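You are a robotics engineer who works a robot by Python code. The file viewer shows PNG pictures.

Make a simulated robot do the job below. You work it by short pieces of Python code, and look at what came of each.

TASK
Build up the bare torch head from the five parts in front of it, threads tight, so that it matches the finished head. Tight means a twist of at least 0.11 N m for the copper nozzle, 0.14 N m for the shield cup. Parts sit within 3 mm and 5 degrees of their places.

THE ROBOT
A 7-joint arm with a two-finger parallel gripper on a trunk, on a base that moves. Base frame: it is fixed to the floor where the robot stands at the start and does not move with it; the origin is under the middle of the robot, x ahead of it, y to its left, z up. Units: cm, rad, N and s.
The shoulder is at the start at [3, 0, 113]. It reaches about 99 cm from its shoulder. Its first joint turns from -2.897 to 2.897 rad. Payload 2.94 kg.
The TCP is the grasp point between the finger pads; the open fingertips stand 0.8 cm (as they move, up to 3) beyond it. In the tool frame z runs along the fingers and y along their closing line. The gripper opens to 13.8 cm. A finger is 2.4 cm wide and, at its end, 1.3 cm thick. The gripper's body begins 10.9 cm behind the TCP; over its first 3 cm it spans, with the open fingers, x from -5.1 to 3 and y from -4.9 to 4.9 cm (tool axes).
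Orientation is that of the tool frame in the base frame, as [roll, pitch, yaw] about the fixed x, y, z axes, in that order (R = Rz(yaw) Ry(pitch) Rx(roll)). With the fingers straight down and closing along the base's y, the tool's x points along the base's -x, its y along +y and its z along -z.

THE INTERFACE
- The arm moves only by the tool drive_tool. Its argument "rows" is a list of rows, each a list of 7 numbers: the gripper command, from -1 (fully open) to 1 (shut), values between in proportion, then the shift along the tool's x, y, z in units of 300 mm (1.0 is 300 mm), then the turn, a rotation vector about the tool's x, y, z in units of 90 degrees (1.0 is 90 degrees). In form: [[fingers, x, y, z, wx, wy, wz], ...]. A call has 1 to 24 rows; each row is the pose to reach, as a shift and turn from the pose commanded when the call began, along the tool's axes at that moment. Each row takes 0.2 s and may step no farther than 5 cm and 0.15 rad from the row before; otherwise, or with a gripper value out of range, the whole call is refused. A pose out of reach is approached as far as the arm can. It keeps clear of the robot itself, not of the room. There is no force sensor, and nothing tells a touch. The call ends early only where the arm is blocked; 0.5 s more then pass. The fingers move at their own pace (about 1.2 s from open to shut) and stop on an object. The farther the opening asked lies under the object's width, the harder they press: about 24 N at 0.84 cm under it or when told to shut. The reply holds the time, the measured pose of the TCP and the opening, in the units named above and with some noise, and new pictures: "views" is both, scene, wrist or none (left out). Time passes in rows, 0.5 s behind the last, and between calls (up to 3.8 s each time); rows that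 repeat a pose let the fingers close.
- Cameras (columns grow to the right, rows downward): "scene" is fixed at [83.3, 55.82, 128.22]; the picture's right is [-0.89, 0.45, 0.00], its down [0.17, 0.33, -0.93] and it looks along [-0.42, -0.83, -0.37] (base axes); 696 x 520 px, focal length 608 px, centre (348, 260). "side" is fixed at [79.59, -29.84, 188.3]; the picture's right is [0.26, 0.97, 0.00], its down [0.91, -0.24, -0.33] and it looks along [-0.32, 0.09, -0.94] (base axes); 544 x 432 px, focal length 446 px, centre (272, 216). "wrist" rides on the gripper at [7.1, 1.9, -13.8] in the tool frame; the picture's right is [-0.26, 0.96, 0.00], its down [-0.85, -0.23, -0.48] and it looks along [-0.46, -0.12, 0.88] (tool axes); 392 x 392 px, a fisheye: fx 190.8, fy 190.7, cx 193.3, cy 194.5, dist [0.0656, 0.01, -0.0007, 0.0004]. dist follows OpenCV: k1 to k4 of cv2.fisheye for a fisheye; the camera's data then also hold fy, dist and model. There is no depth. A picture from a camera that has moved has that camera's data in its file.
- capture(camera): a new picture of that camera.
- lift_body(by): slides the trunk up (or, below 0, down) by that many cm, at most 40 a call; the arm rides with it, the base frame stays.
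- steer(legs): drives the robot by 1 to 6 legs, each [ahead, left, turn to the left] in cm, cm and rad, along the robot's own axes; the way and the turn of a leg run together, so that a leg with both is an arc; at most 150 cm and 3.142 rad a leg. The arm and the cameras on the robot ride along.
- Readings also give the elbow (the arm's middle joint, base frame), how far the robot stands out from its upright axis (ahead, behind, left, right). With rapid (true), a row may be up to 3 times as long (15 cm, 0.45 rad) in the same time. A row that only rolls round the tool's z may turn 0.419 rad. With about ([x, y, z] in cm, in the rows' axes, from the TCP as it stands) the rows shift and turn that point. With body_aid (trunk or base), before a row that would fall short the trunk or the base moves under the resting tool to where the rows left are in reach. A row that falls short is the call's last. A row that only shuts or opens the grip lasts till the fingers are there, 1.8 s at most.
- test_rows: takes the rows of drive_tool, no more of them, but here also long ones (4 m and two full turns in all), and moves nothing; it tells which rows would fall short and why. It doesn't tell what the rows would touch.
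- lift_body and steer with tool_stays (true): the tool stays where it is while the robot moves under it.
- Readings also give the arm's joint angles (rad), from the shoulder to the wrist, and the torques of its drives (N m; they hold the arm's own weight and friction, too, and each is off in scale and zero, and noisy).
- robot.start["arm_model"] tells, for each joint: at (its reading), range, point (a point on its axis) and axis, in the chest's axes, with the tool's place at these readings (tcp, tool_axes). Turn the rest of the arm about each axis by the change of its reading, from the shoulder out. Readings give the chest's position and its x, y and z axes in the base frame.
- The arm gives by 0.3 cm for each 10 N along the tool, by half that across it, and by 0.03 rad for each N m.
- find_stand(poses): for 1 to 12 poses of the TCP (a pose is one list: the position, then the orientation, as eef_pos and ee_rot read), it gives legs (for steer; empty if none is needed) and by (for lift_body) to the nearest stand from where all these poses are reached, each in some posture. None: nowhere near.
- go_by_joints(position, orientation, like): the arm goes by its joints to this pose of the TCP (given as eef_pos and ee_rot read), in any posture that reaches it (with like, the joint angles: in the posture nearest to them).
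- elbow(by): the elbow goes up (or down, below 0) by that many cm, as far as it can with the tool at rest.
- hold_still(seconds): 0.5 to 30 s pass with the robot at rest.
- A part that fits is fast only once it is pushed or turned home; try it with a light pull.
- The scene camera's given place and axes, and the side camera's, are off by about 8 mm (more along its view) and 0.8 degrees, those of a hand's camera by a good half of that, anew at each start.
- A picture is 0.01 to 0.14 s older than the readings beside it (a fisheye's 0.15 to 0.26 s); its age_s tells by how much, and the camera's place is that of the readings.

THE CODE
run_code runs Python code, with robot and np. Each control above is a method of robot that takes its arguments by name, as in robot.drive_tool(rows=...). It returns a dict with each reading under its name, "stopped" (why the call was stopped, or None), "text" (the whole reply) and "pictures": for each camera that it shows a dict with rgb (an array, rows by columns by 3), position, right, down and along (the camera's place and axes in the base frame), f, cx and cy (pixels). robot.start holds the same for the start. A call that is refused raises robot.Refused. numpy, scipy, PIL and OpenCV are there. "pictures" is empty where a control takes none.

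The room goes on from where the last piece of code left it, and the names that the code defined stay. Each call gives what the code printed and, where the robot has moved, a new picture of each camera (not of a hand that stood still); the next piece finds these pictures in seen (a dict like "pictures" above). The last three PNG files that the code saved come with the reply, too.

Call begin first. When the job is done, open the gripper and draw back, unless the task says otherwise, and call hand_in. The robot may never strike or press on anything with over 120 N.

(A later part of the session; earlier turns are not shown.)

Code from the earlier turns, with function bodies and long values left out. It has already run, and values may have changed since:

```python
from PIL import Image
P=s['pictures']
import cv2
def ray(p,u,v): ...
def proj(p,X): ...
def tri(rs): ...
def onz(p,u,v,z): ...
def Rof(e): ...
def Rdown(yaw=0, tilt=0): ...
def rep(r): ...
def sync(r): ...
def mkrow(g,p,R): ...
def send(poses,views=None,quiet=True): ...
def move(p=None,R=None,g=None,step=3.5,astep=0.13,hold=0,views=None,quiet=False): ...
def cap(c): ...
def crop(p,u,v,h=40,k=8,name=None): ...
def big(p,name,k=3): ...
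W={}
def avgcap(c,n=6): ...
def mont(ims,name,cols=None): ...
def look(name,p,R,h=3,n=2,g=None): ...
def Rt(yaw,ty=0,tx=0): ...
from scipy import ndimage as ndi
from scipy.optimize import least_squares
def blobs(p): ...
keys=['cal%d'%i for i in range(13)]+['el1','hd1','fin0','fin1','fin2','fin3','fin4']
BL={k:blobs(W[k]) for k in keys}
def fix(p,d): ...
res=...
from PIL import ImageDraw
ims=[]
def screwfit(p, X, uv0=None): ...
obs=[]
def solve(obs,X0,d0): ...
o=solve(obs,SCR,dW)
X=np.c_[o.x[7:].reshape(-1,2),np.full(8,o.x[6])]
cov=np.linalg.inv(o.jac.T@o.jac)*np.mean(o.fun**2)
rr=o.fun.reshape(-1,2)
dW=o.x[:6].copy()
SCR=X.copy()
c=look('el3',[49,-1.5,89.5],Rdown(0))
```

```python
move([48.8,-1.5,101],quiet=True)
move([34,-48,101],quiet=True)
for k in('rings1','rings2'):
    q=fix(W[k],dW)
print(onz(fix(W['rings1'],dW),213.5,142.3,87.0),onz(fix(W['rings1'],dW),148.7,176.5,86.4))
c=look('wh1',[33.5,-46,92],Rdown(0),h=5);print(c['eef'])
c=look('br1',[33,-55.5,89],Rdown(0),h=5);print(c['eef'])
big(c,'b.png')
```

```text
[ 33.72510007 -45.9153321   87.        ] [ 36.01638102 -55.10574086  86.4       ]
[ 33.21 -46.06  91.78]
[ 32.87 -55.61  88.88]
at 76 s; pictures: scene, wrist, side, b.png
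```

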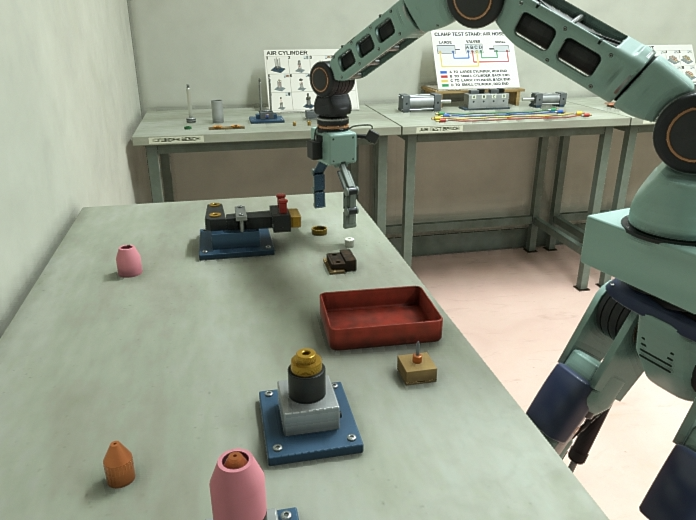

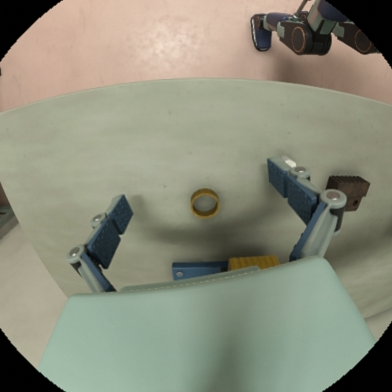

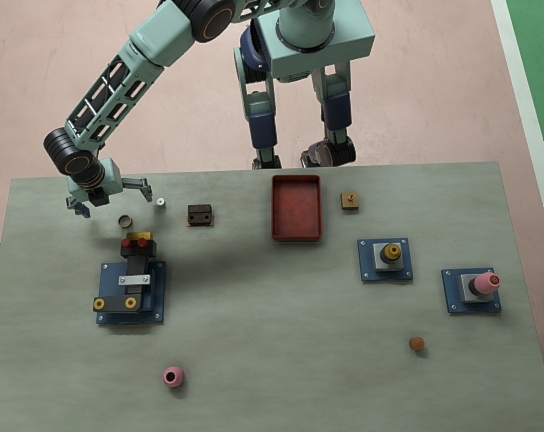

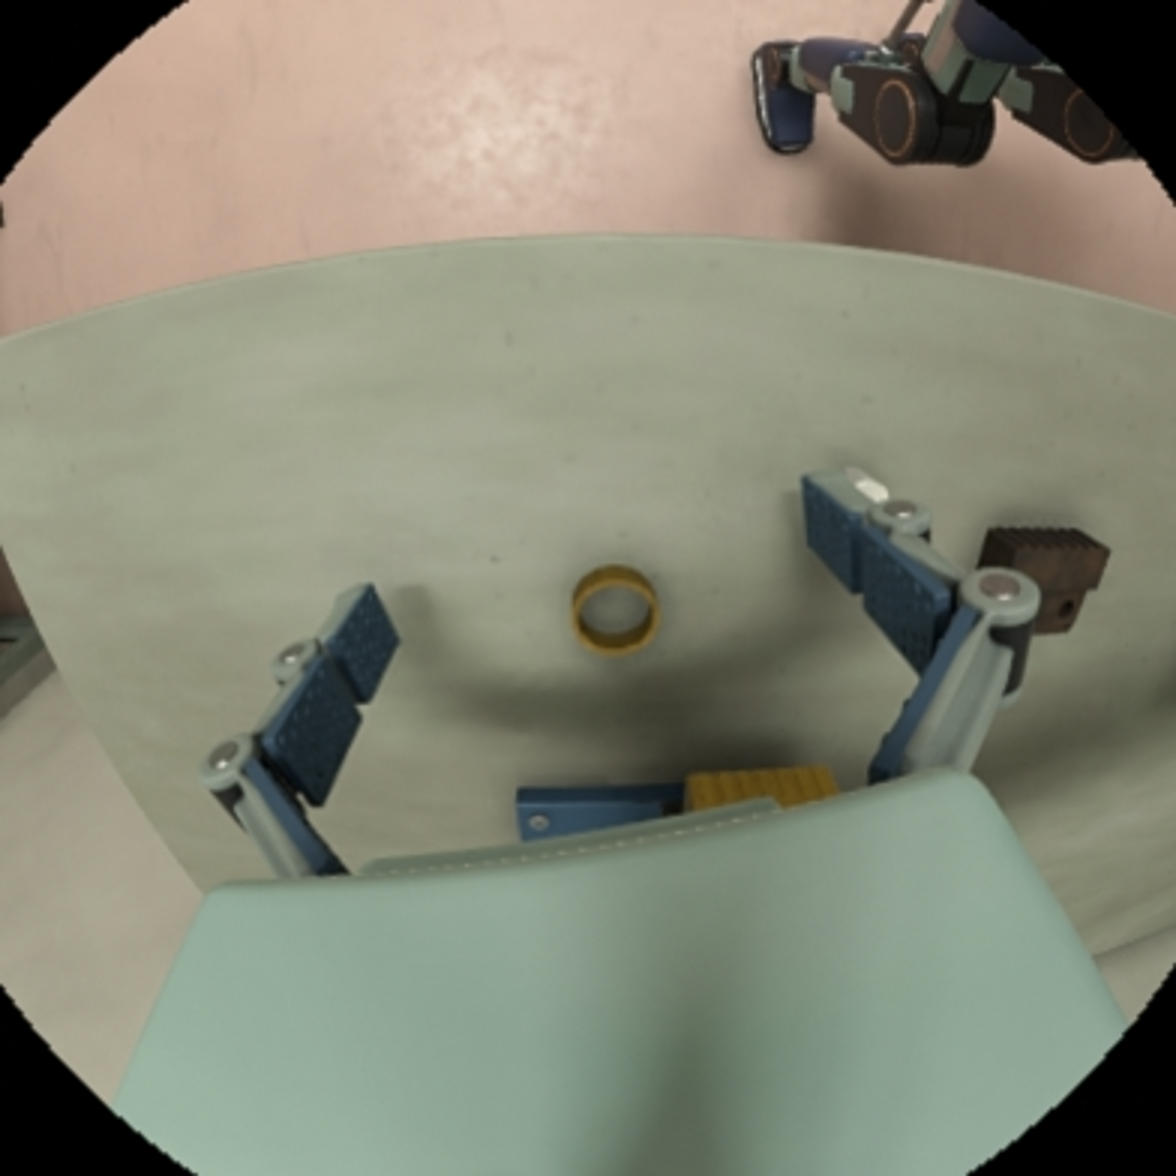

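```python
def ortho(p,c,z,h=2.5,n=500,grid=0.5,circles=()):
    xs=np.linspace(-h,h,n);Y,Xx=np.meshgrid(xs,xs)   # rows: +x down, cols: +y right
    pts=np.stack([c[0]+Xx.ravel(),c[1]+Y.ravel(),np.full(n*n,z)],1)
    uv=proj(p,pts).reshape(n,n,2).astype(np.float32)
    im=cv2.remap(np.clip(p['rgb'],0,255).astype(np.uint8),uv[...,0],uv[...,1],cv2.INTER_CUBIC)
    I=Image.fromarray(im);D=ImageDraw.Draw(I);s=(n-1)/(2*h)
    for g in np.arange(-np.floor(h/grid)*grid,h,grid):
        for g2 in np.arange(-np.floor(h/grid)*grid,h,grid):
            x,y=(g+h)*s,(g2+h)*s;D.ellipse([x-1,y-1,x+1,y+1],fill='red' if abs(g)<1e-6 or abs(g2)<1e-6 else 'cyan')
    for r in circles: D.ellipse([(h-r)*s,(h-r)*s,(h+r)*s,(h+r)*s],outline='lime')
    return I
F=lambda k:fix(W[k],dW)
ims=[ortho(F(k),[36.0,-55.1],86.5) for k in('br1','rings1','rings2')]+[ortho(F(k),[33.7,-45.9],87.0) for k in('wh1','rings1','rings2')]+[ortho(F(k),[62.38,2.34],94.5) for k in('cal11','cal12','cal0')]
mont(ims,'a.png',3)
```

```text
at 76 s; pictures: a.png
```

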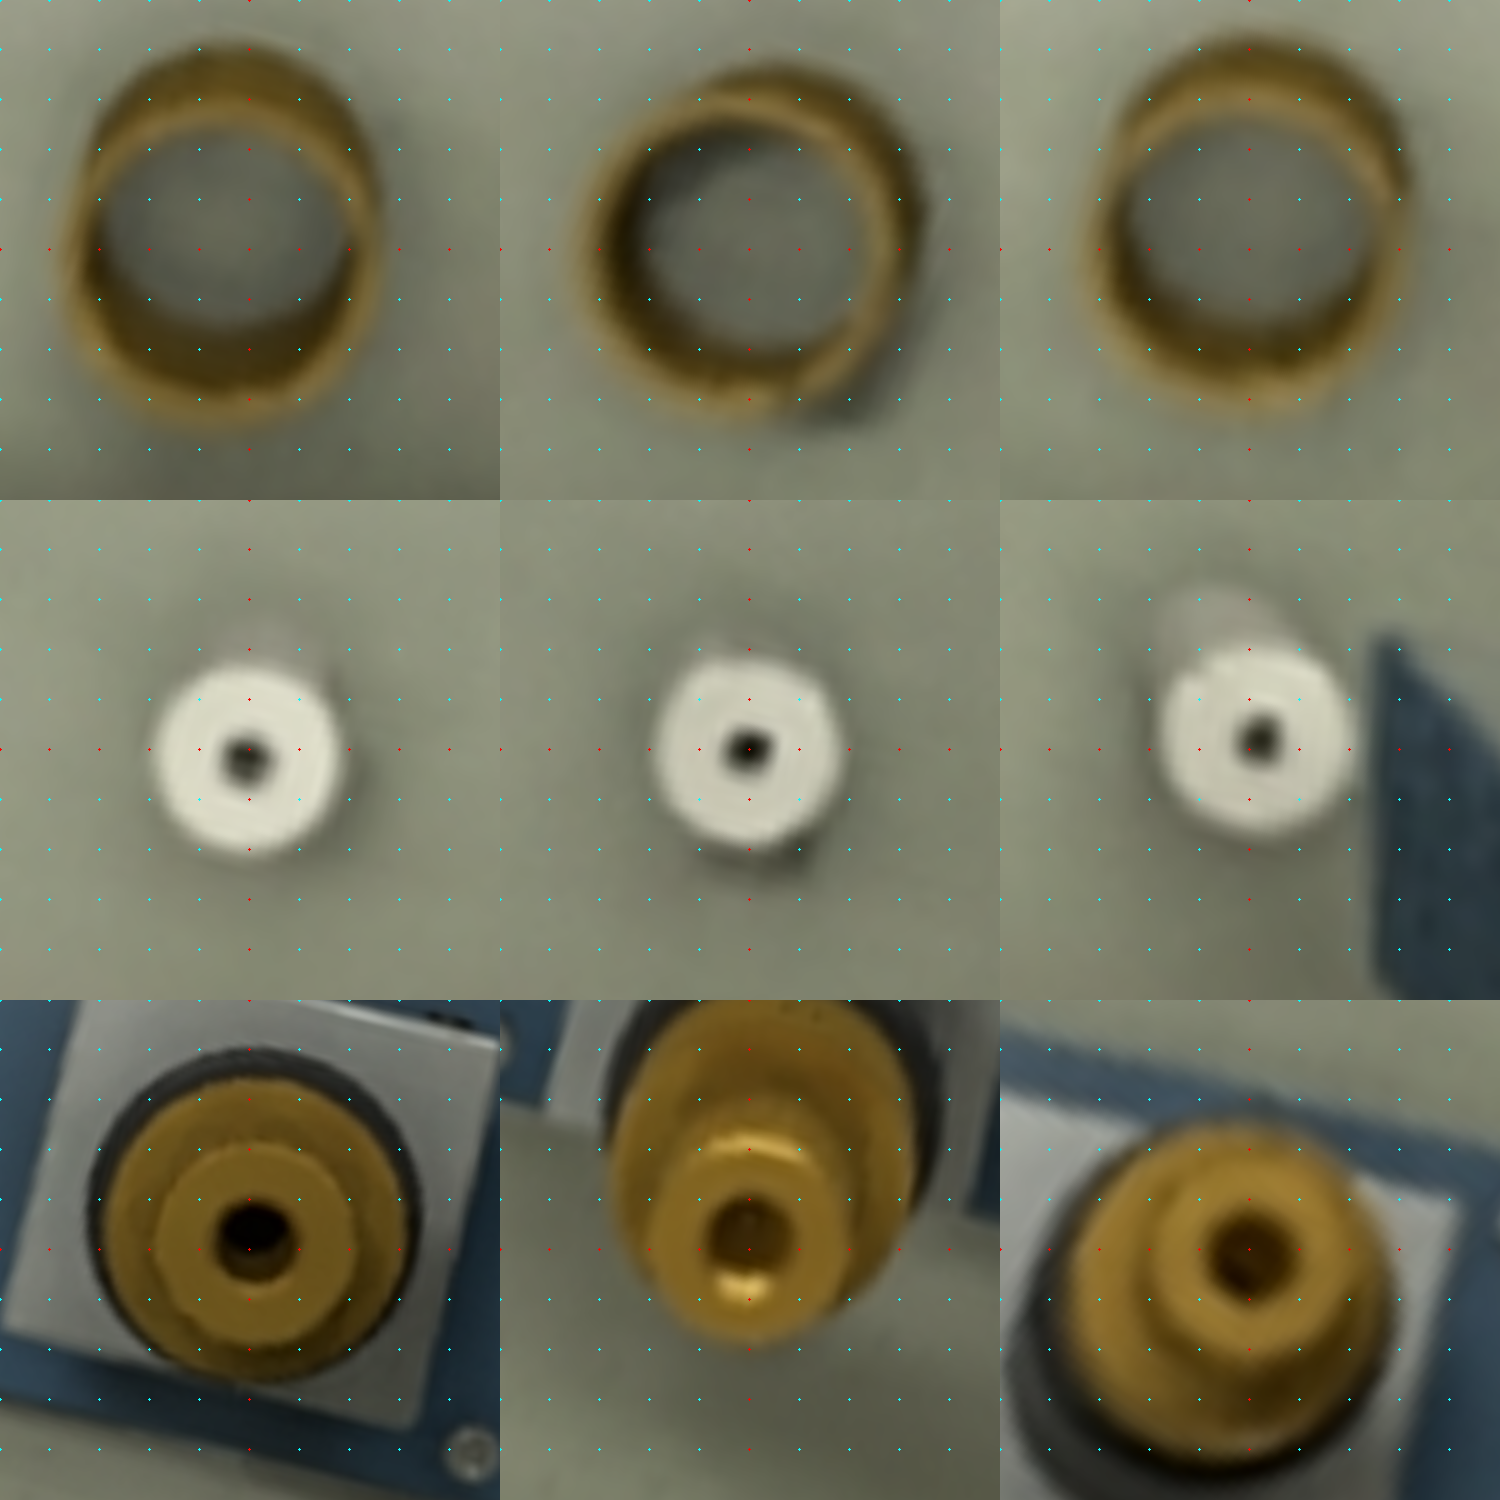

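```python
move([33,-55.5,103],quiet=True)
move([50,-10,106],quiet=True)
move([58,22,104],Rdown(1.2),quiet=True)
FG={}
ims=[];ims2=[]
for g in (-1,0.0,0.4,0.6,0.8,1.0):
    r=move(g=g,hold=6,quiet=True);a=cap('scene');b=cap('wrist');FG[g]=(a,b,r['eef_pos'],r['ee_rot'],r['gripper_width']);print(g,r['eef_pos'],r['ee_rot'],r['gripper_width'])
    u,v=proj(a,r['eef_pos'])[0];ims.append(crop(a,u,v-20,120,2));ims2.append(crop(b,196,190,120,2))
mont(ims,'a.png',3);mont(ims2,'b.png',3)
```

```text
-1 [58.21, 22.01, 104.02] [-3.138, 0.003, -1.945] 13.82
0.0 [58.21, 22.01, 104.02] [-3.138, 0.003, -1.945] 6.91
0.4 [58.21, 22.01, 104.02] [-3.138, 0.003, -1.945] 4.13
0.6 [58.21, 22.01, 104.02] [-3.138, 0.003, -1.945] 2.72
0.8 [58.21, 22.01, 104.02] [-3.138, 0.003, -1.945] 1.33
1.0 [58.21, 22.01, 104.02] [-3.138, 0.003, -1.945] 0.0
at 94 s; pictures: scene, wrist, side, a.png, b.png
```

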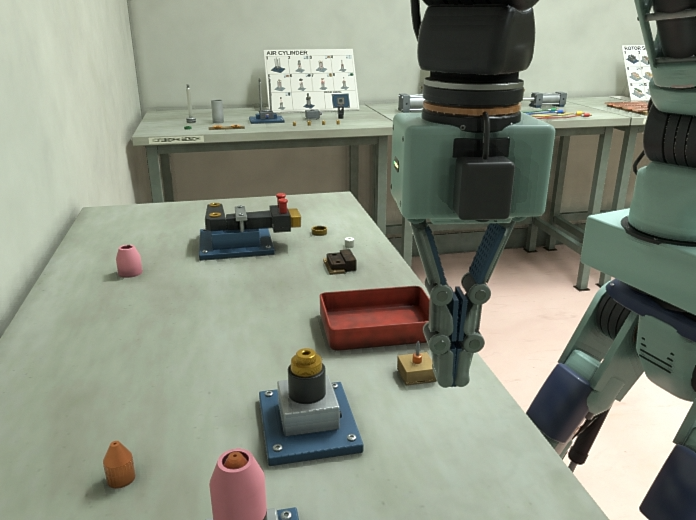

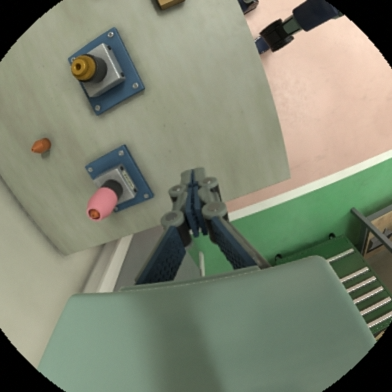

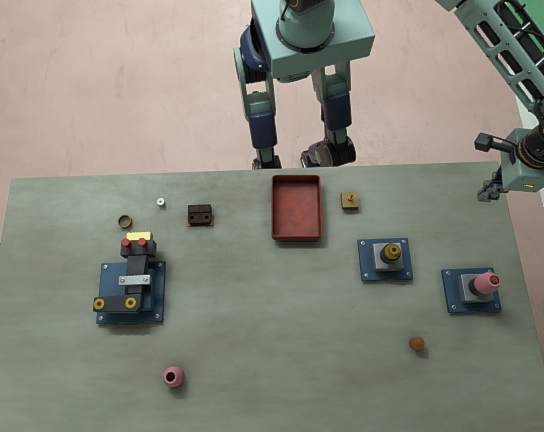

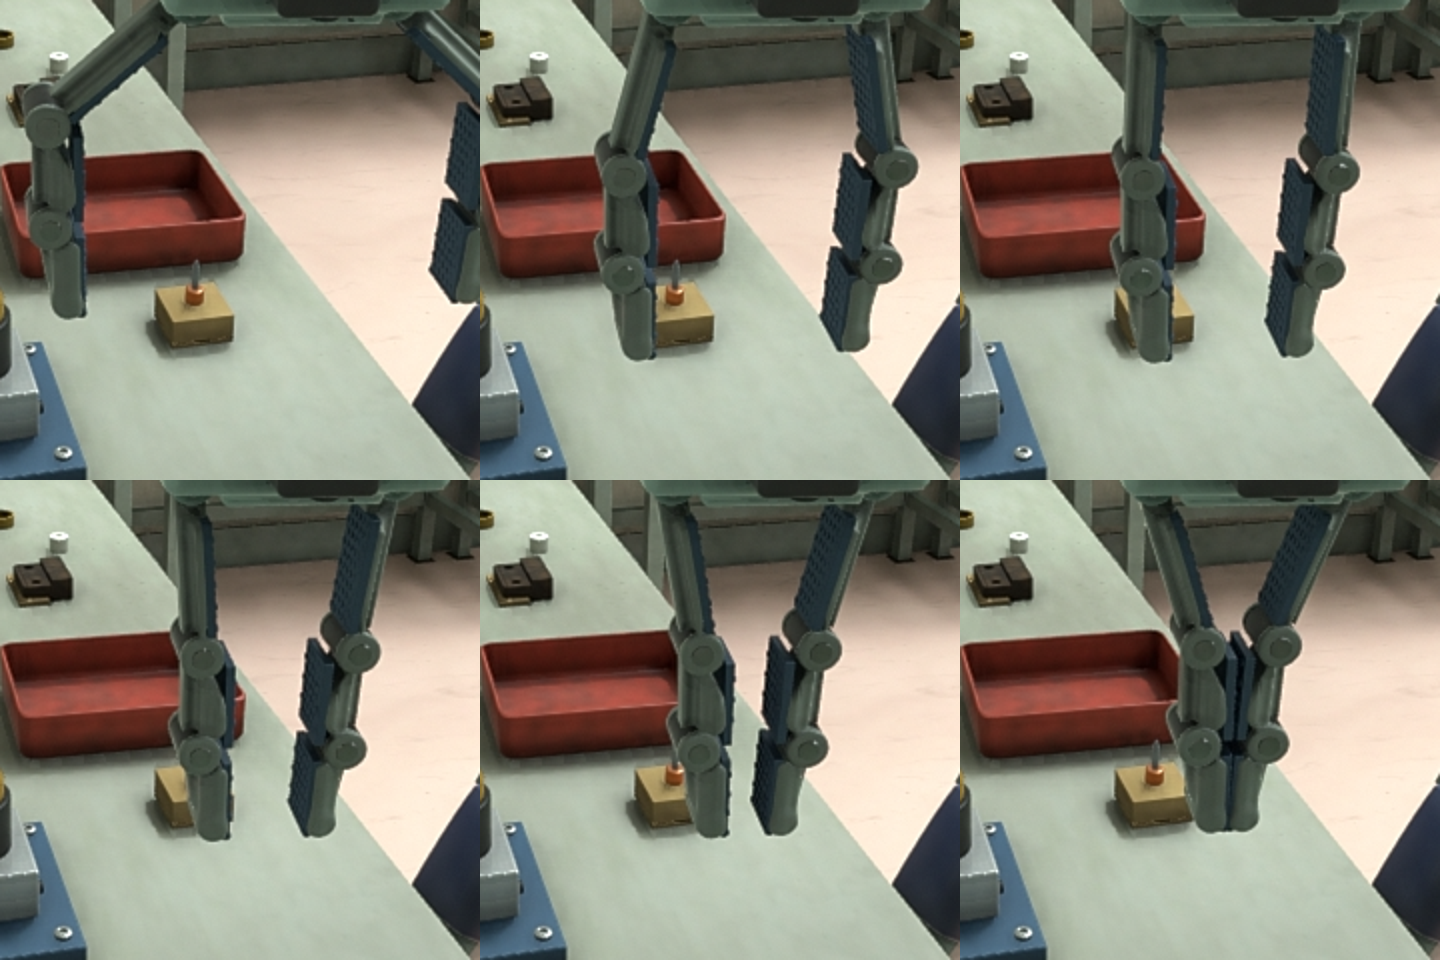

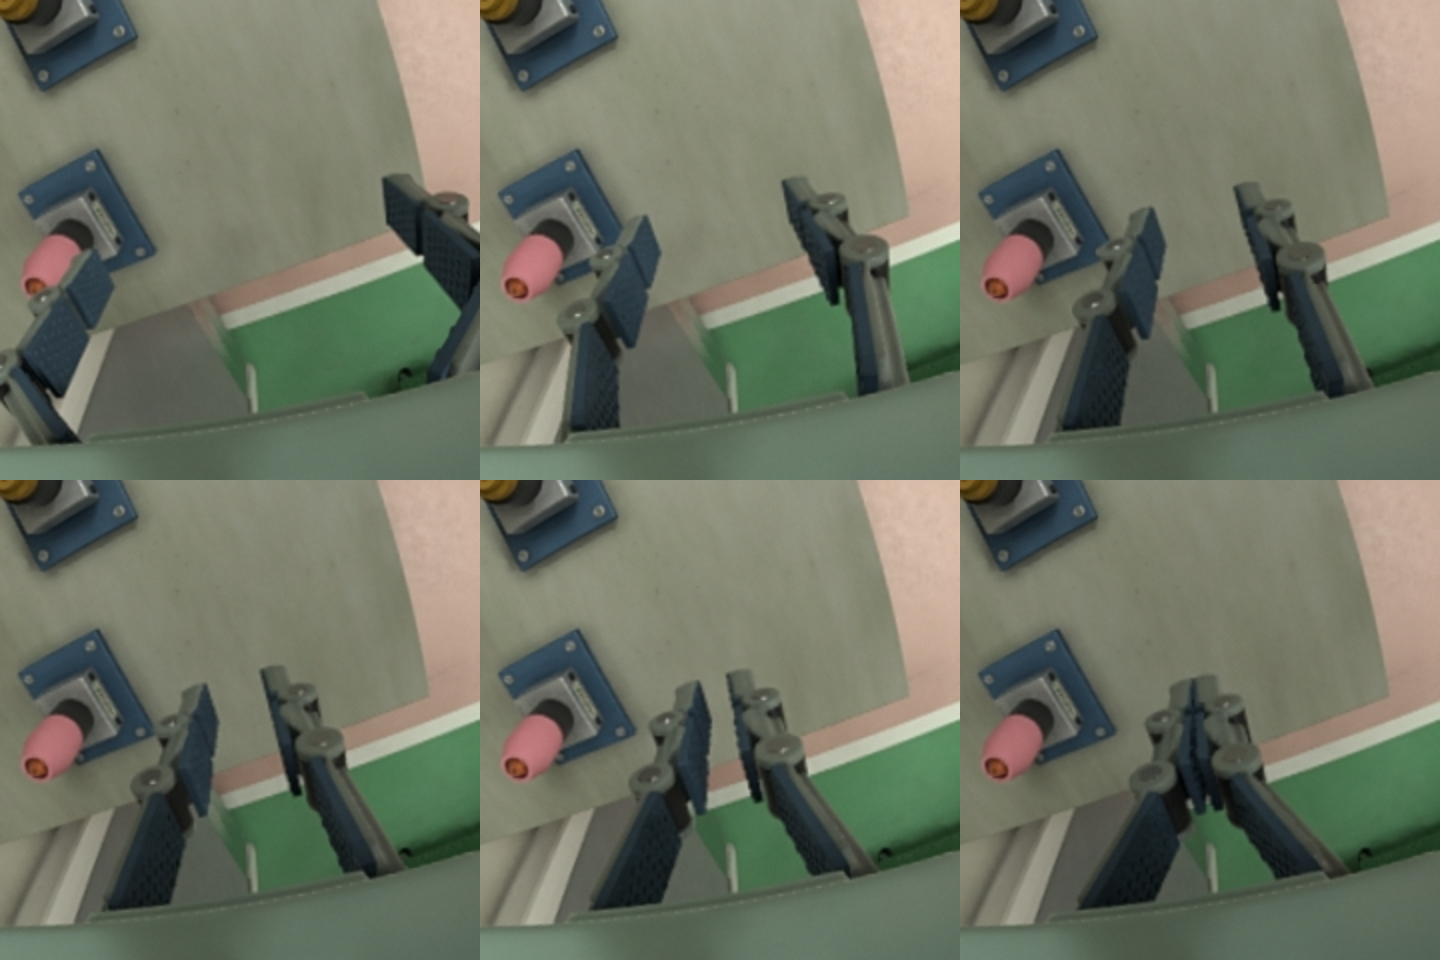

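```python
def darkc(p,X,r,sign=1):
    # centre of a dark disc of radius r lying level at X
    im=p['rgb'].astype(float).mean(2)
    an=np.linspace(0,2*np.pi,24,endpoint=False);cs=np.stack([np.cos(an),np.sin(an),0*an],1)
    X=np.array(X,float)
    c0=proj(p,X)[0];ui=proj(p,np.concatenate([X+cs*r*f for f in(0.5,0.8)]));uo=proj(p,np.concatenate([X+cs*r*f for f in(1.3,1.6)]))
    if not(8<c0[0]<im.shape[1]-8 and 8<c0[1]<im.shape[0]-8): return None
    def sc(o):
        f=lambda u:np.log(5+ndi.map_coordinates(im,[u[:,1]+o[1],u[:,0]+o[0]],order=1,mode='nearest')).mean()
        return sign*(f(uo)-f(ui))
    o=np.zeros(2)
    for st in (1,0.3,0.1):
        b=max((sc(o+st*np.array([i,j])),i,j) for i in range(-3,4) for j in range(-3,4));o=o+st*np.array(b[1:])
    return c0+o,b[0]
def trif(X,r,ks):
    rs=[]
    for k in ks:
        f=darkc(F(k),X,r)
        if f: rs.append(ray(F(k),*f[0]))
    X,e=tri(rs);print(X.round(3),np.round(e,2));return X
HT=trif([62.35,2.35,94.5],0.42,['cal%d'%i for i in range(13)])
FT=trif([74.65,18.9,97.8],0.15,['fin1','fin2','fin3','fin0','cal0','cal4','cal6'])
WT=trif([33.7,-45.9,87],0.24,['wh1','rings1','rings2'])
```

```text
[62.406  2.353 94.133] [0.09 0.08 0.13 0.14 0.03 0.06 0.08 0.21 0.07 0.09 0.1  0.05 0.09]
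[74.615 19.076 97.776] [0.18 0.15 0.2  0.44 0.14 0.08 0.36]
[ 33.618 -45.899  87.274] [0.09 0.04 0.13]
at 94 s; pictures: none, as the robot has not moved
```

```python
SC0=P['scene']
so=[]
for j in range(8):
    uv0={0:(335.5,385.5),1:(351.3,437.3),2:(268.7,393.3),3:(277.3,447.2),7:(285.6,514.3)}.get(j)
    if uv0:
        f=screwfit(SC0,SCR[j],uv0);print(j,f);so.append((SCR[j],f[0] if j!=0 else np.array(uv0),1))
so.append((np.array([62.39,2.35,94.25]),np.array([271+278/8-.5,342+86/8-.5]),0.6))
so.append((np.array([74.63,18.95,97.8]),np.array([201+(847-576)/8-.5,448+62/8-.5]),0.4))
so.append((np.array([33.65,-45.9,87.15]),np.array([298+(988-576)/8-.5,202+(868-576)/8-.5]),1))
so.append((np.array([36.05,-55.2,86.55]),np.array([298+(747-576)/8-.5,202+(785-576)/8-.5]),1))
def res(x):
    q=fix(SC0,x);return np.concatenate([(proj(q,X)[0]-uv)*w/0.5 for X,uv,w in so]+[x/np.array([.8,.8,1.5,.014,.014,.014])])
o=least_squares(res,np.zeros(6));dS=o.x;print(dS);print(o.fun[:-6].reshape(-1,2).round(2)*0.5)
SC=fix(SC0,dS)
def overlay(p,c,prof,h=36,k=8,ctr=None,n=48,col='lime'):
    zc=np.mean([z for z,r in prof]);u,v=proj(p,[c[0],c[1],zc])[0] if ctr is None else ctr
    I=crop(p,u,v,h,k);u0,v0=int(round(u))-h,int(round(v))-h;D=ImageDraw.Draw(I)
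    an=np.linspace(0,2*np.pi,n,endpoint=False)
    for z,r in prof:
        for a,b in proj(p,np.stack([c[0]+r*np.cos(an),c[1]+r*np.sin(an),np.full(n,z)],1)):
            x,y=(a-u0+.5)*k,(b-v0+.5)*k;D.ellipse([x-1,y-1,x+1,y+1],fill=col)
    return I
HC=np.array([62.39,2.35])
hp=[(94.25,0.42),(94.25,1.03),(93.25,1.03),(93.25,1.68),(92.25,1.68),(92.25,2.05),(89.0,2.05)]
mont([overlay(SC,HC,hp,36,10),overlay(F('cal12'),HC,hp,36,10),overlay(F('cal7'),HC,hp,24,15),overlay(F('cal11'),HC,hp,36,10)],'a.png',2)
```

```text
0 (array([334.55, 384.97]), np.float64(0.3005798729819562))
1 (array([351.05, 436.35]), np.float64(0.5900902541855372))
2 (array([268.53, 392.89]), np.float64(0.557951102995109))
3 (array([277.13, 446.58]), np.float64(0.6049687328228195))
7 None
Traceback (most recent call last):
  File "code20", line 7, in <module>
    f=screwfit(SC0,SCR[j],uv0);print(j,f);so.append((SCR[j],f[0] if j!=0 else np.array(uv0),1))
                                                            ~^^^
TypeError: 'NoneType' object is not subscriptable
at 94 s; pictures: none, as the robot has not moved
```

```python
so=[(SCR[0],np.array([334.8,385.2]),0.7),(SCR[1],np.array([351.05,436.35]),1),(SCR[2],np.array([268.53,392.89]),1),(SCR[3],np.array([277.13,446.58]),1),(SCR[7],np.array([285.9,514.3]),0.7)]
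so.append((np.array([62.39,2.35,94.25]),np.array([271+278/8-.5,342+86/8-.5]),0.6))
so.append((np.array([74.63,18.95,97.8]),np.array([201+(847-576)/8-.5,448+62/8-.5]),0.4))
so.append((np.array([33.65,-45.9,87.15]),np.array([298+(988-576)/8-.5,202+(868-576)/8-.5]),1))
so.append((np.array([36.05,-55.2,86.55]),np.array([298+(747-576)/8-.5,202+(785-576)/8-.5]),1))
def res(x):
    q=fix(SC0,x);return np.concatenate([(proj(q,X)[0]-uv)*w/0.5 for X,uv,w in so]+[x/np.array([.8,.8,1.5,.014,.014,.014])])
o=least_squares(res,np.zeros(6));dS=o.x;print(dS);print(o.fun[:-6].reshape(-1,2).round(2)*0.5)
SC=fix(SC0,dS)
def overlay(p,c,prof,h=36,k=8,ctr=None,n=48,col='lime'):
    zc=np.mean([z for z,r in prof]);u,v=proj(p,[c[0],c[1],zc])[0] if ctr is None else ctr
    I=crop(p,u,v,h,k);u0,v0=int(round(u))-h,int(round(v))-h;D=ImageDraw.Draw(I)
    an=np.linspace(0,2*np.pi,n,endpoint=False)
    for z,r in prof:
        for a,b in proj(p,np.stack([c[0]+r*np.cos(an),c[1]+r*np.sin(an),np.full(n,z)],1)):
            x,y=(a-u0+.5)*k,(b-v0+.5)*k;D.ellipse([x-1,y-1,x+1,y+1],fill=col)
    return I
HC=np.array([62.39,2.35])
hp=[(94.25,0.42),(94.25,1.03),(93.25,1.03),(93.25,1.68),(92.25,1.68),(92.25,2.05),(89.0,2.05)]
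mont([overlay(SC,HC,hp,36,10),overlay(F('cal12'),HC,hp,36,10),overlay(F('cal7'),HC,hp,24,15),overlay(F('cal11'),HC,hp,36,10)],'a.png',2)
```

```text
[-0.01935205  0.26734491  1.12449301 -0.00389914 -0.01405391 -0.00309616]
[[-0.945 -0.045]
 [ 0.23   0.155]
 [-0.105  0.43 ]
 [ 0.115  0.18 ]
 [-0.045 -0.16 ]
 [ 0.14   0.26 ]
 [ 0.3   -0.8  ]
 [ 0.06  -0.84 ]
 [ 0.15   0.39 ]]
at 94 s; pictures: a.png
```

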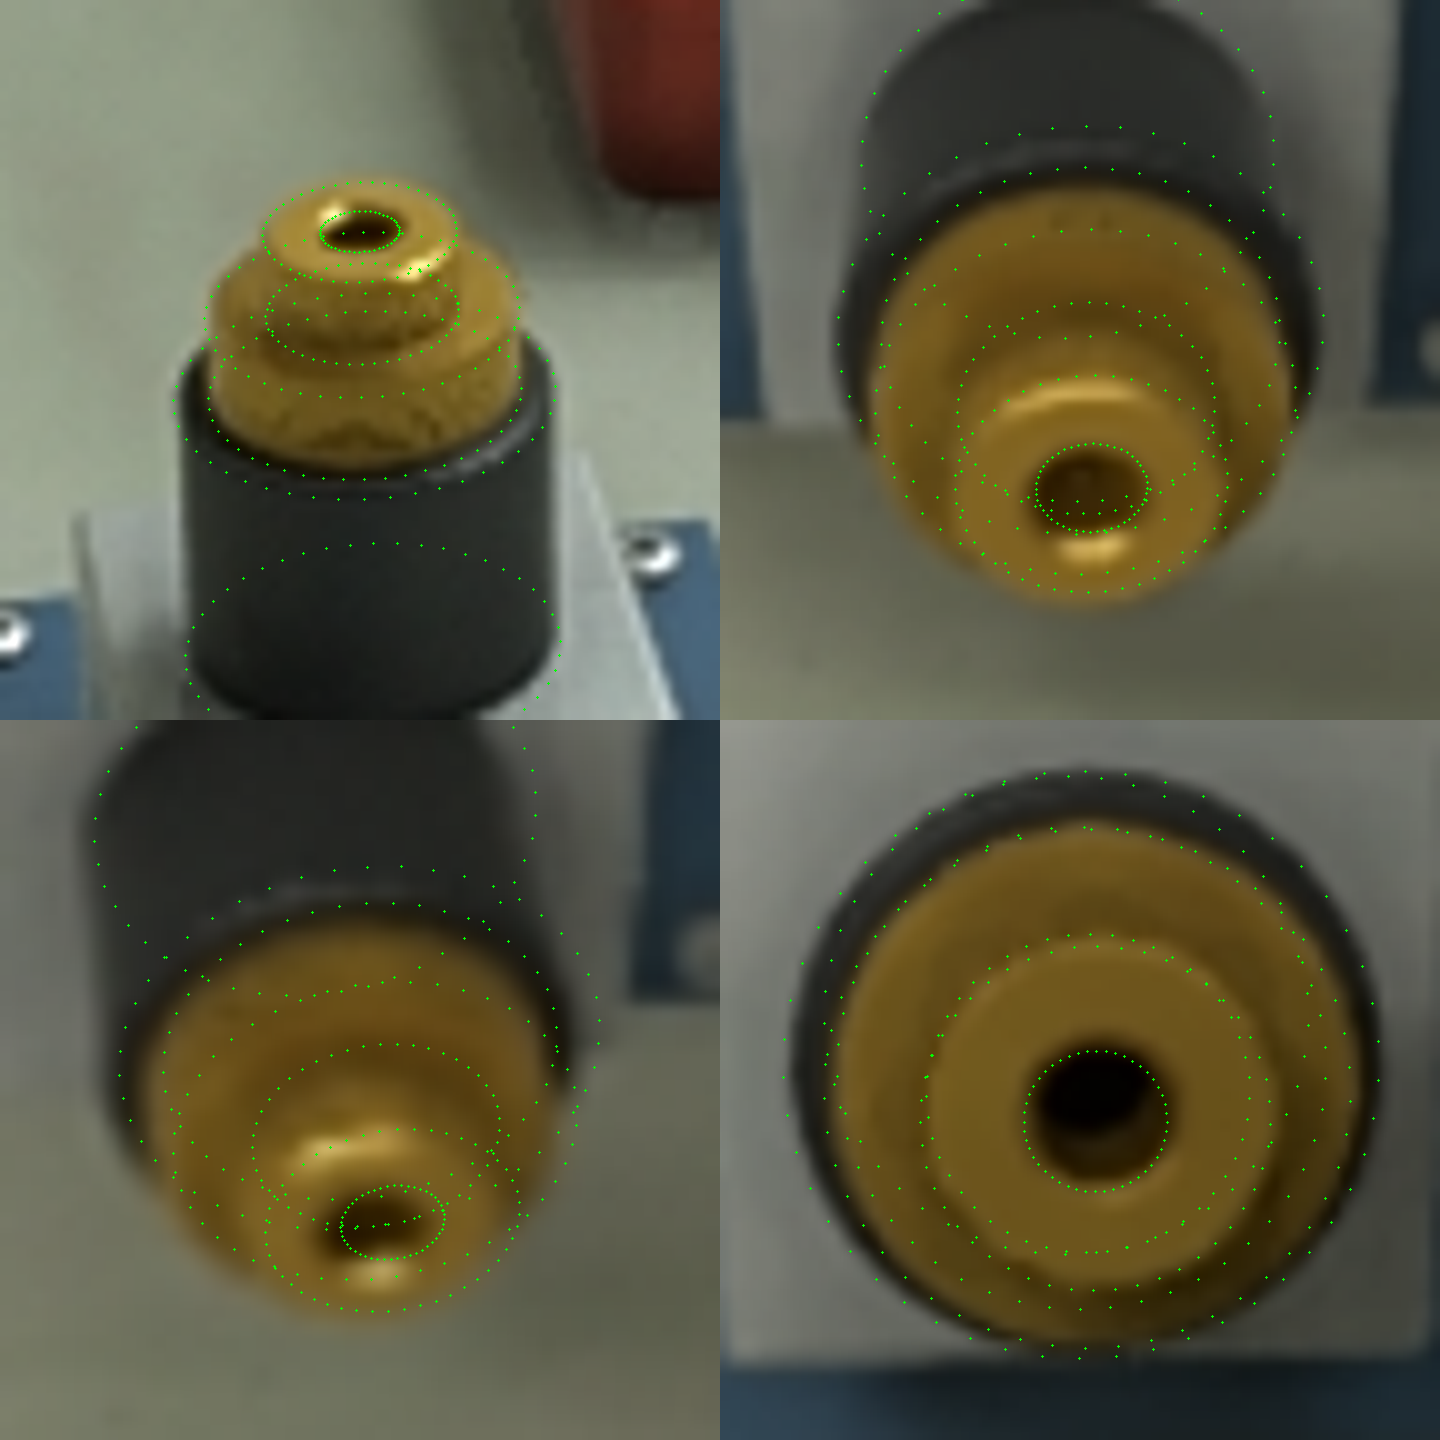

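```python
# nozzle tip, cup top, electrode tip from scene + wrist
def show(ks,X,h=16,k=12):
    ims=[]
    for kk in ks:
        p=F(kk);u,v=proj(p,X)[0];I=crop(p,u,v,h,k);D=ImageDraw.Draw(I);u0,v0=int(round(u))-h,int(round(v))-h
        x,y=(u-u0+.5)*k,(v-v0+.5)*k;D.ellipse([x-2,y-2,x+2,y+2],fill='lime');D.text((2,2),f'{kk} {u0} {v0}',fill='yellow');ims.append(I)
    return ims
NT=np.array([82.3,2.4,89.7]);ET=np.array([46.0,-1.0,89.7]);CT=np.array([74.4,-50.2,91.2])
mont(show(['cal0','cal1','cal5','fin1','cal7'],NT)+show(['el2','cal12','cal0','cal4','cal6'],ET)+show(['el1','hd1','cal7','cal8','cal9'],CT),'a.png',5)
```

```text
at 94 s; pictures: a.png
```

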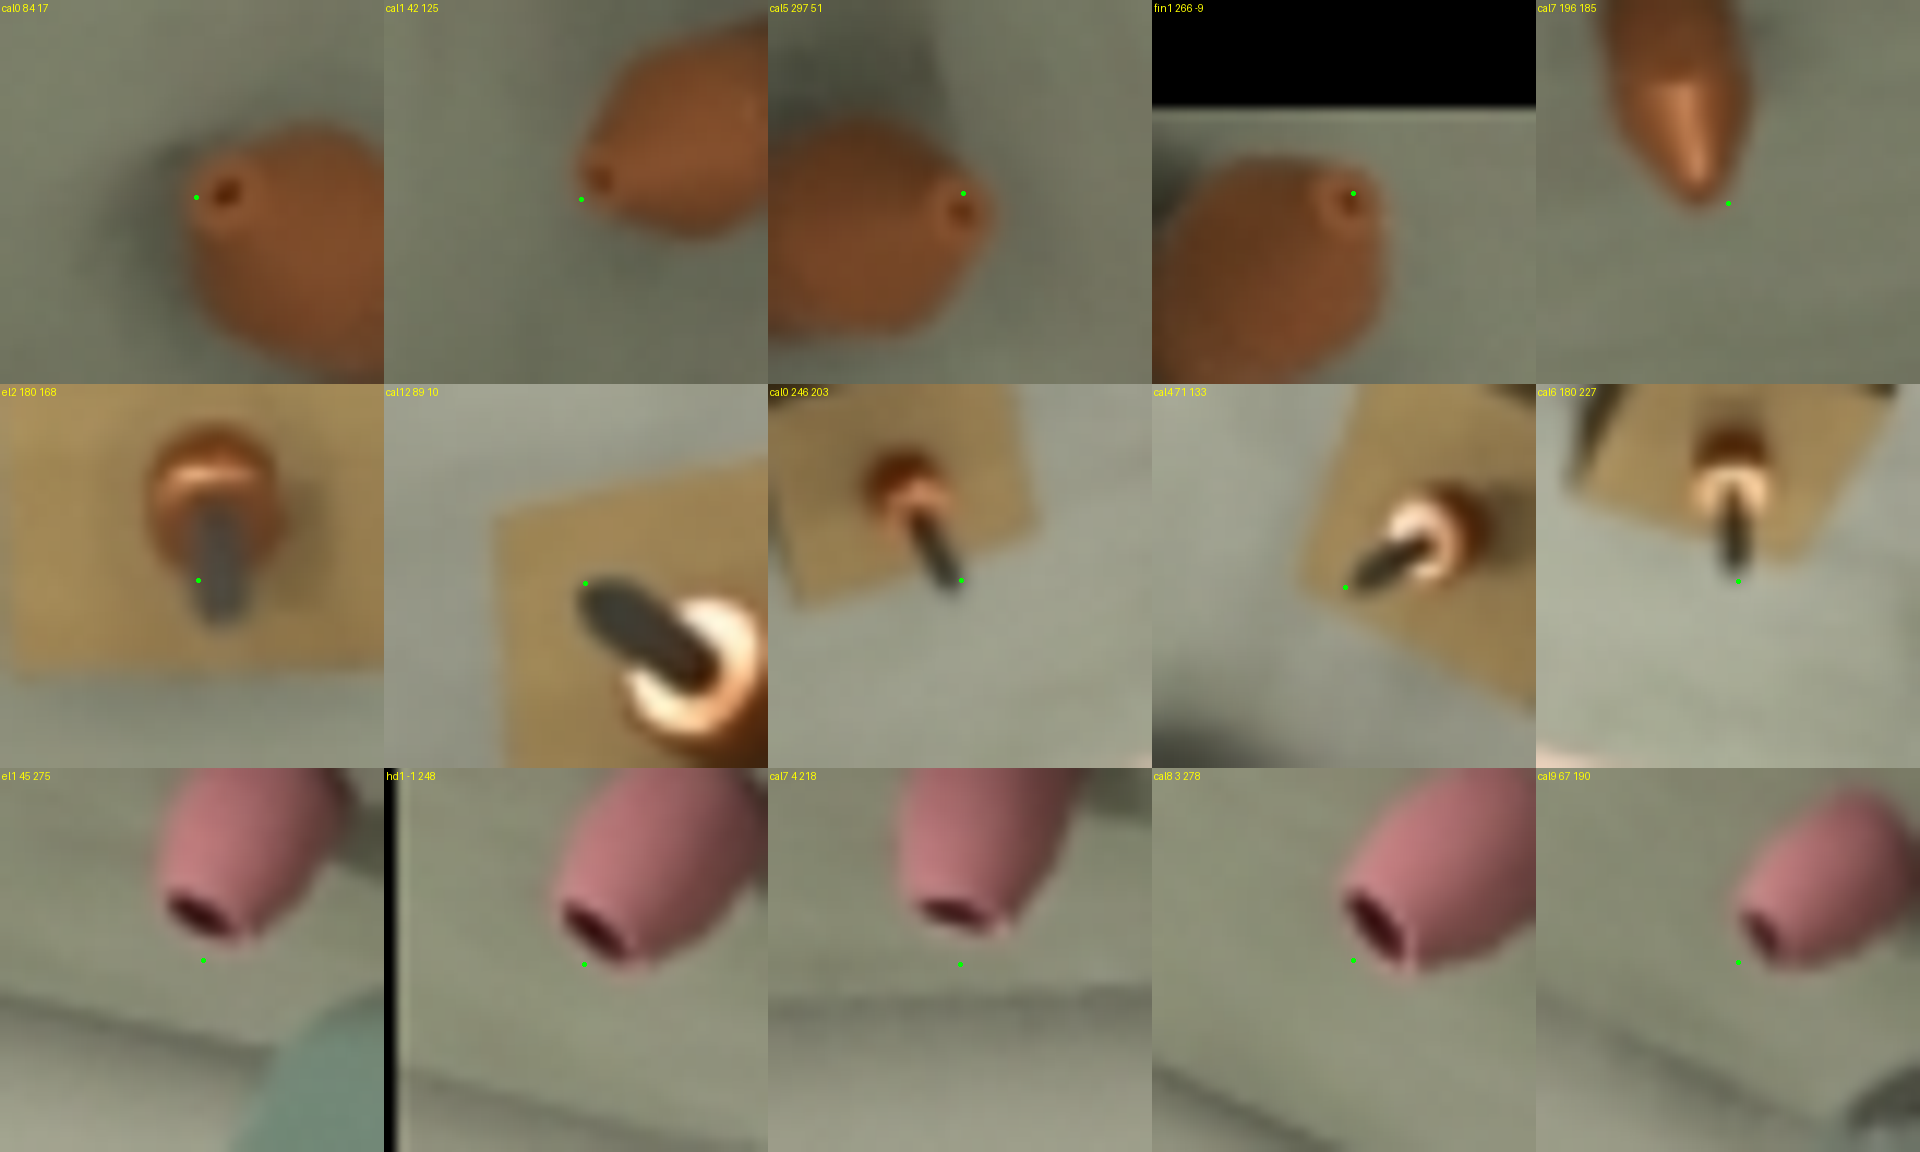

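```python
def pk(k,u0,v0,x,y,s=12): return ray(F(k),u0+(x%384)/s-.5,v0+(y%384)/s-.5)
NT,e=tri([pk('cal0',84,17,226,193),pk('cal1',42,125,600,179),pk('cal5',297,51,962,211),pk('fin1',266,-9,1351,204),ray(SC,82+262/8-.5,427+(710-576)/8-.5)]);print(NT,np.round(e,2))
CT,e=tri([pk('el1',45,275,200,916),pk('hd1',-1,248,597,932),pk('cal7',4,218,955,914),pk('cal8',3,278,1375,924),pk('cal9',67,190,1762,934)]+[ray(SC,93+(1420-1152)/8-.5,225+(753-576)/8-.5)]*3);print(CT,np.round(e,2))
ET,e=tri([pk('el2',180,168,222,620),pk('cal12',89,10,586,592),pk('cal0',246,203,955,590),pk('cal4',71,133,1355,588),pk('cal6',180,227,1736,574),ray(SC,382+(1441-1152)/8-.5,326+122/8-.5)]);print(ET,np.round(e,2))
T=85.3
npf=[(T,1.33),(T+2.6,1.33),(NT[2],0.42)]
cpf=[(T,2.0),(T+3.4,1.95),(CT[2],1.3),(CT[2],0.97)]
epf=[(T+1.8,0.6),(T+2.7,0.6),(T+2.7,0.23),(ET[2]-0.4,0.23),(ET[2],0.02)]
FC=np.array([74.65,18.92])
fpf=[(92.35,2.0),(92.35+3.4,1.95),(97.6,1.3),(97.6,0.97),(97.8,0.42)]
mont([overlay(SC,NT[:2],npf,30,10),overlay(SC,CT[:2],cpf,25,12),overlay(SC,ET[:2],epf,20,15),overlay(SC,FC,fpf,50,6),overlay(SC,[33.65,-45.9],[(T,.95),(T+1.8,.95)],12,25),overlay(SC,[36.05,-55.2],[(T,1.62),(T+1.2,1.62)],12,25)],'a.png',3)
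```

```text
[82.31298297  2.20351614 89.3324818 ] [0.03 0.06 0.08 0.05 0.04]
[ 74.35361909 -51.04596323  90.01628113] [0.13 0.1  0.2  0.16 0.24 0.22 0.22 0.22]
[46.23653987 -0.88027593 89.98027378] [0.01 0.05 0.07 0.04 0.13 0.06]
at 94 s; pictures: a.png
```

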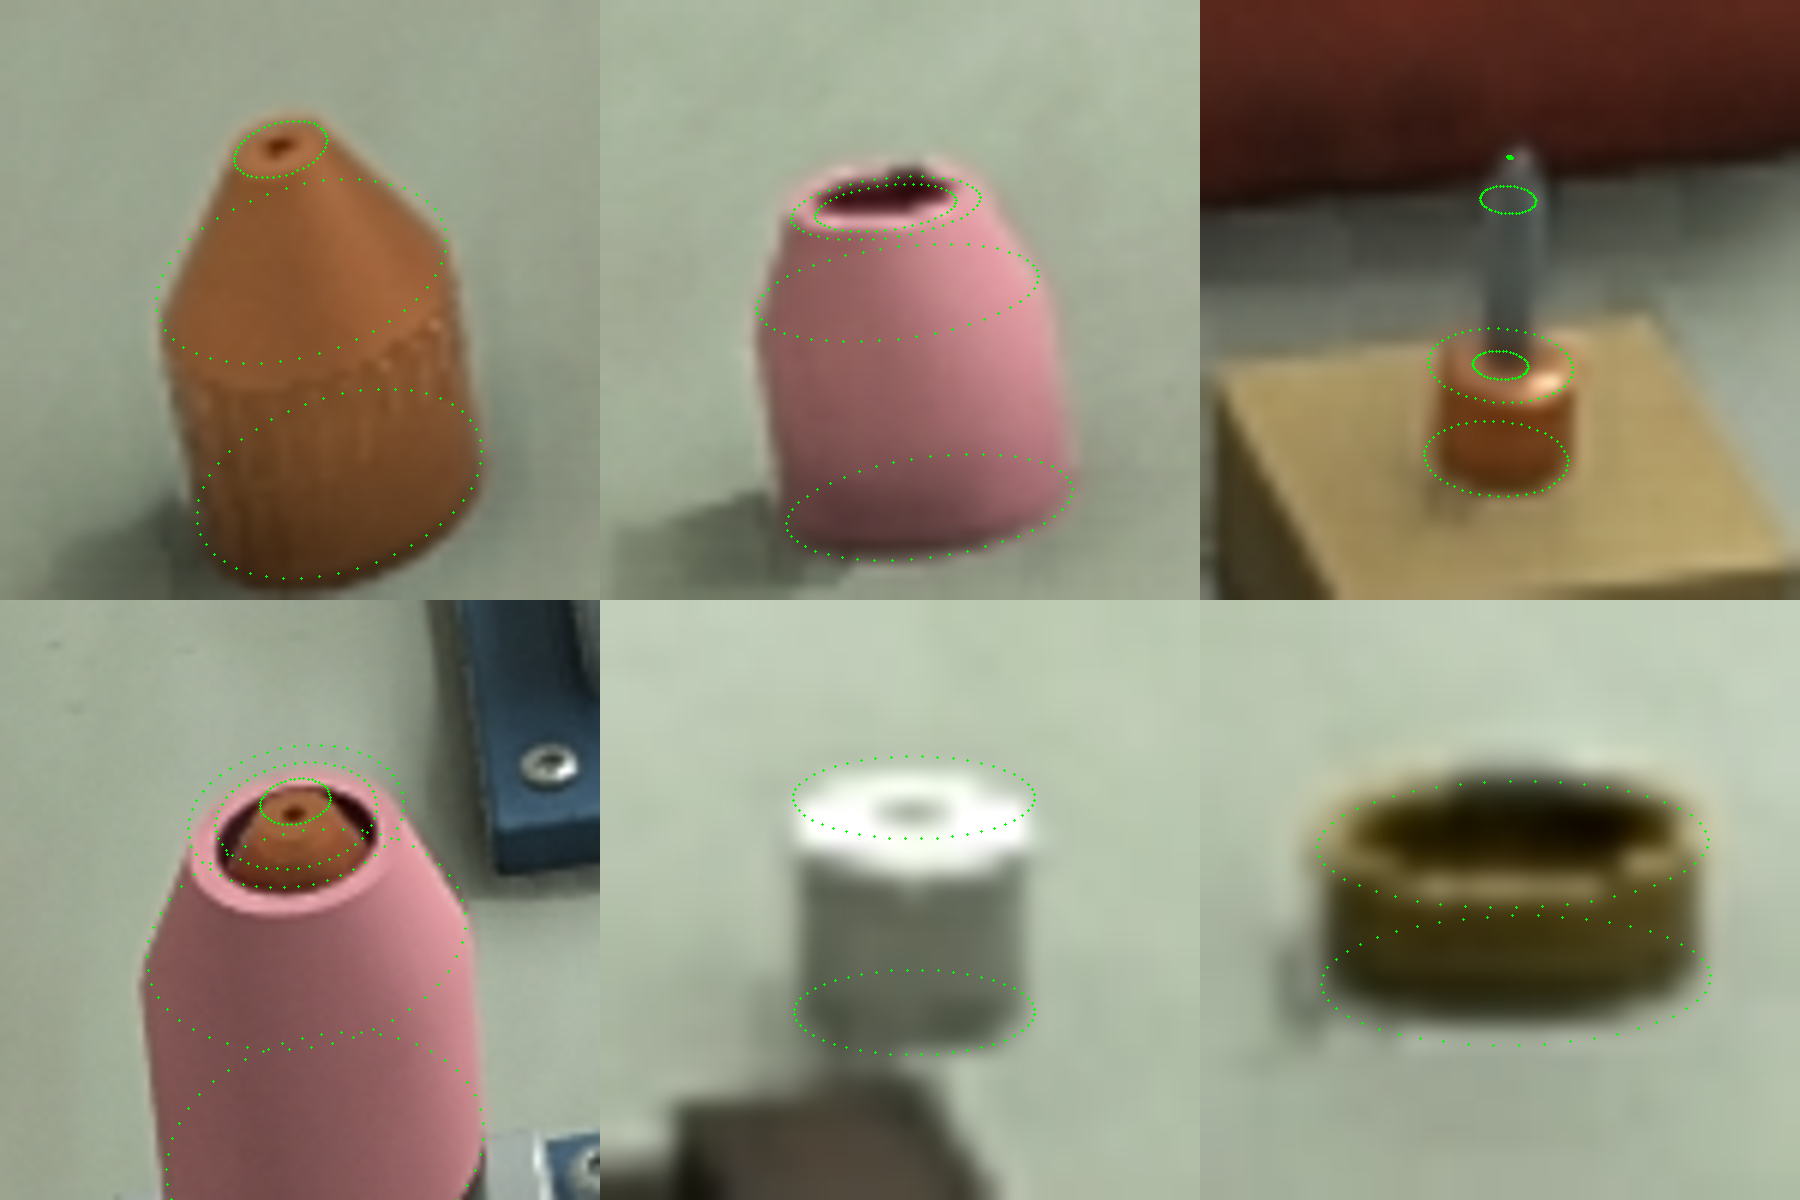

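```python
def ext(w): return float(np.interp(w,[0,1.33,2.72,4.13,6.91,13.82],[2.65,2.85,2.95,3.0,2.82,0.8]))
def dots(p,Xs,ctr,h,k,cols=None):
    u,v=ctr;I=crop(p,u,v,h,k);u0,v0=int(round(u))-h,int(round(v))-h;D=ImageDraw.Draw(I)
    for i,(a,b) in enumerate(proj(p,Xs)):
        x,y=(a-u0+.5)*k,(b-v0+.5)*k;D.ellipse([x-2,y-2,x+2,y+2],fill='lime' if cols is None else cols[i])
    return I
ims=[];ims2=[]
for g in(1.0,0.6,0.0):
    a,b,p,e,w=FG[g];R=Rof(e);p=np.array(p)
    pts=[p+R@np.array([sx*1.2,sy*w/2,z]) for sx in(-1,1) for sy in(-1,1) for z in np.linspace(ext(w)-2.5,ext(w),6)]
    tip=p+R@np.array([0,0,2.0])
    A=fix(a,dS);B=fix(b,dW)
    ims.append(dots(A,pts,proj(A,tip)[0],60,5));ims2.append(dots(B,pts,proj(B,tip)[0],50,6))
mont(ims+ims2,'a.png',3)
```

```text
at 94 s; pictures: a.png
```

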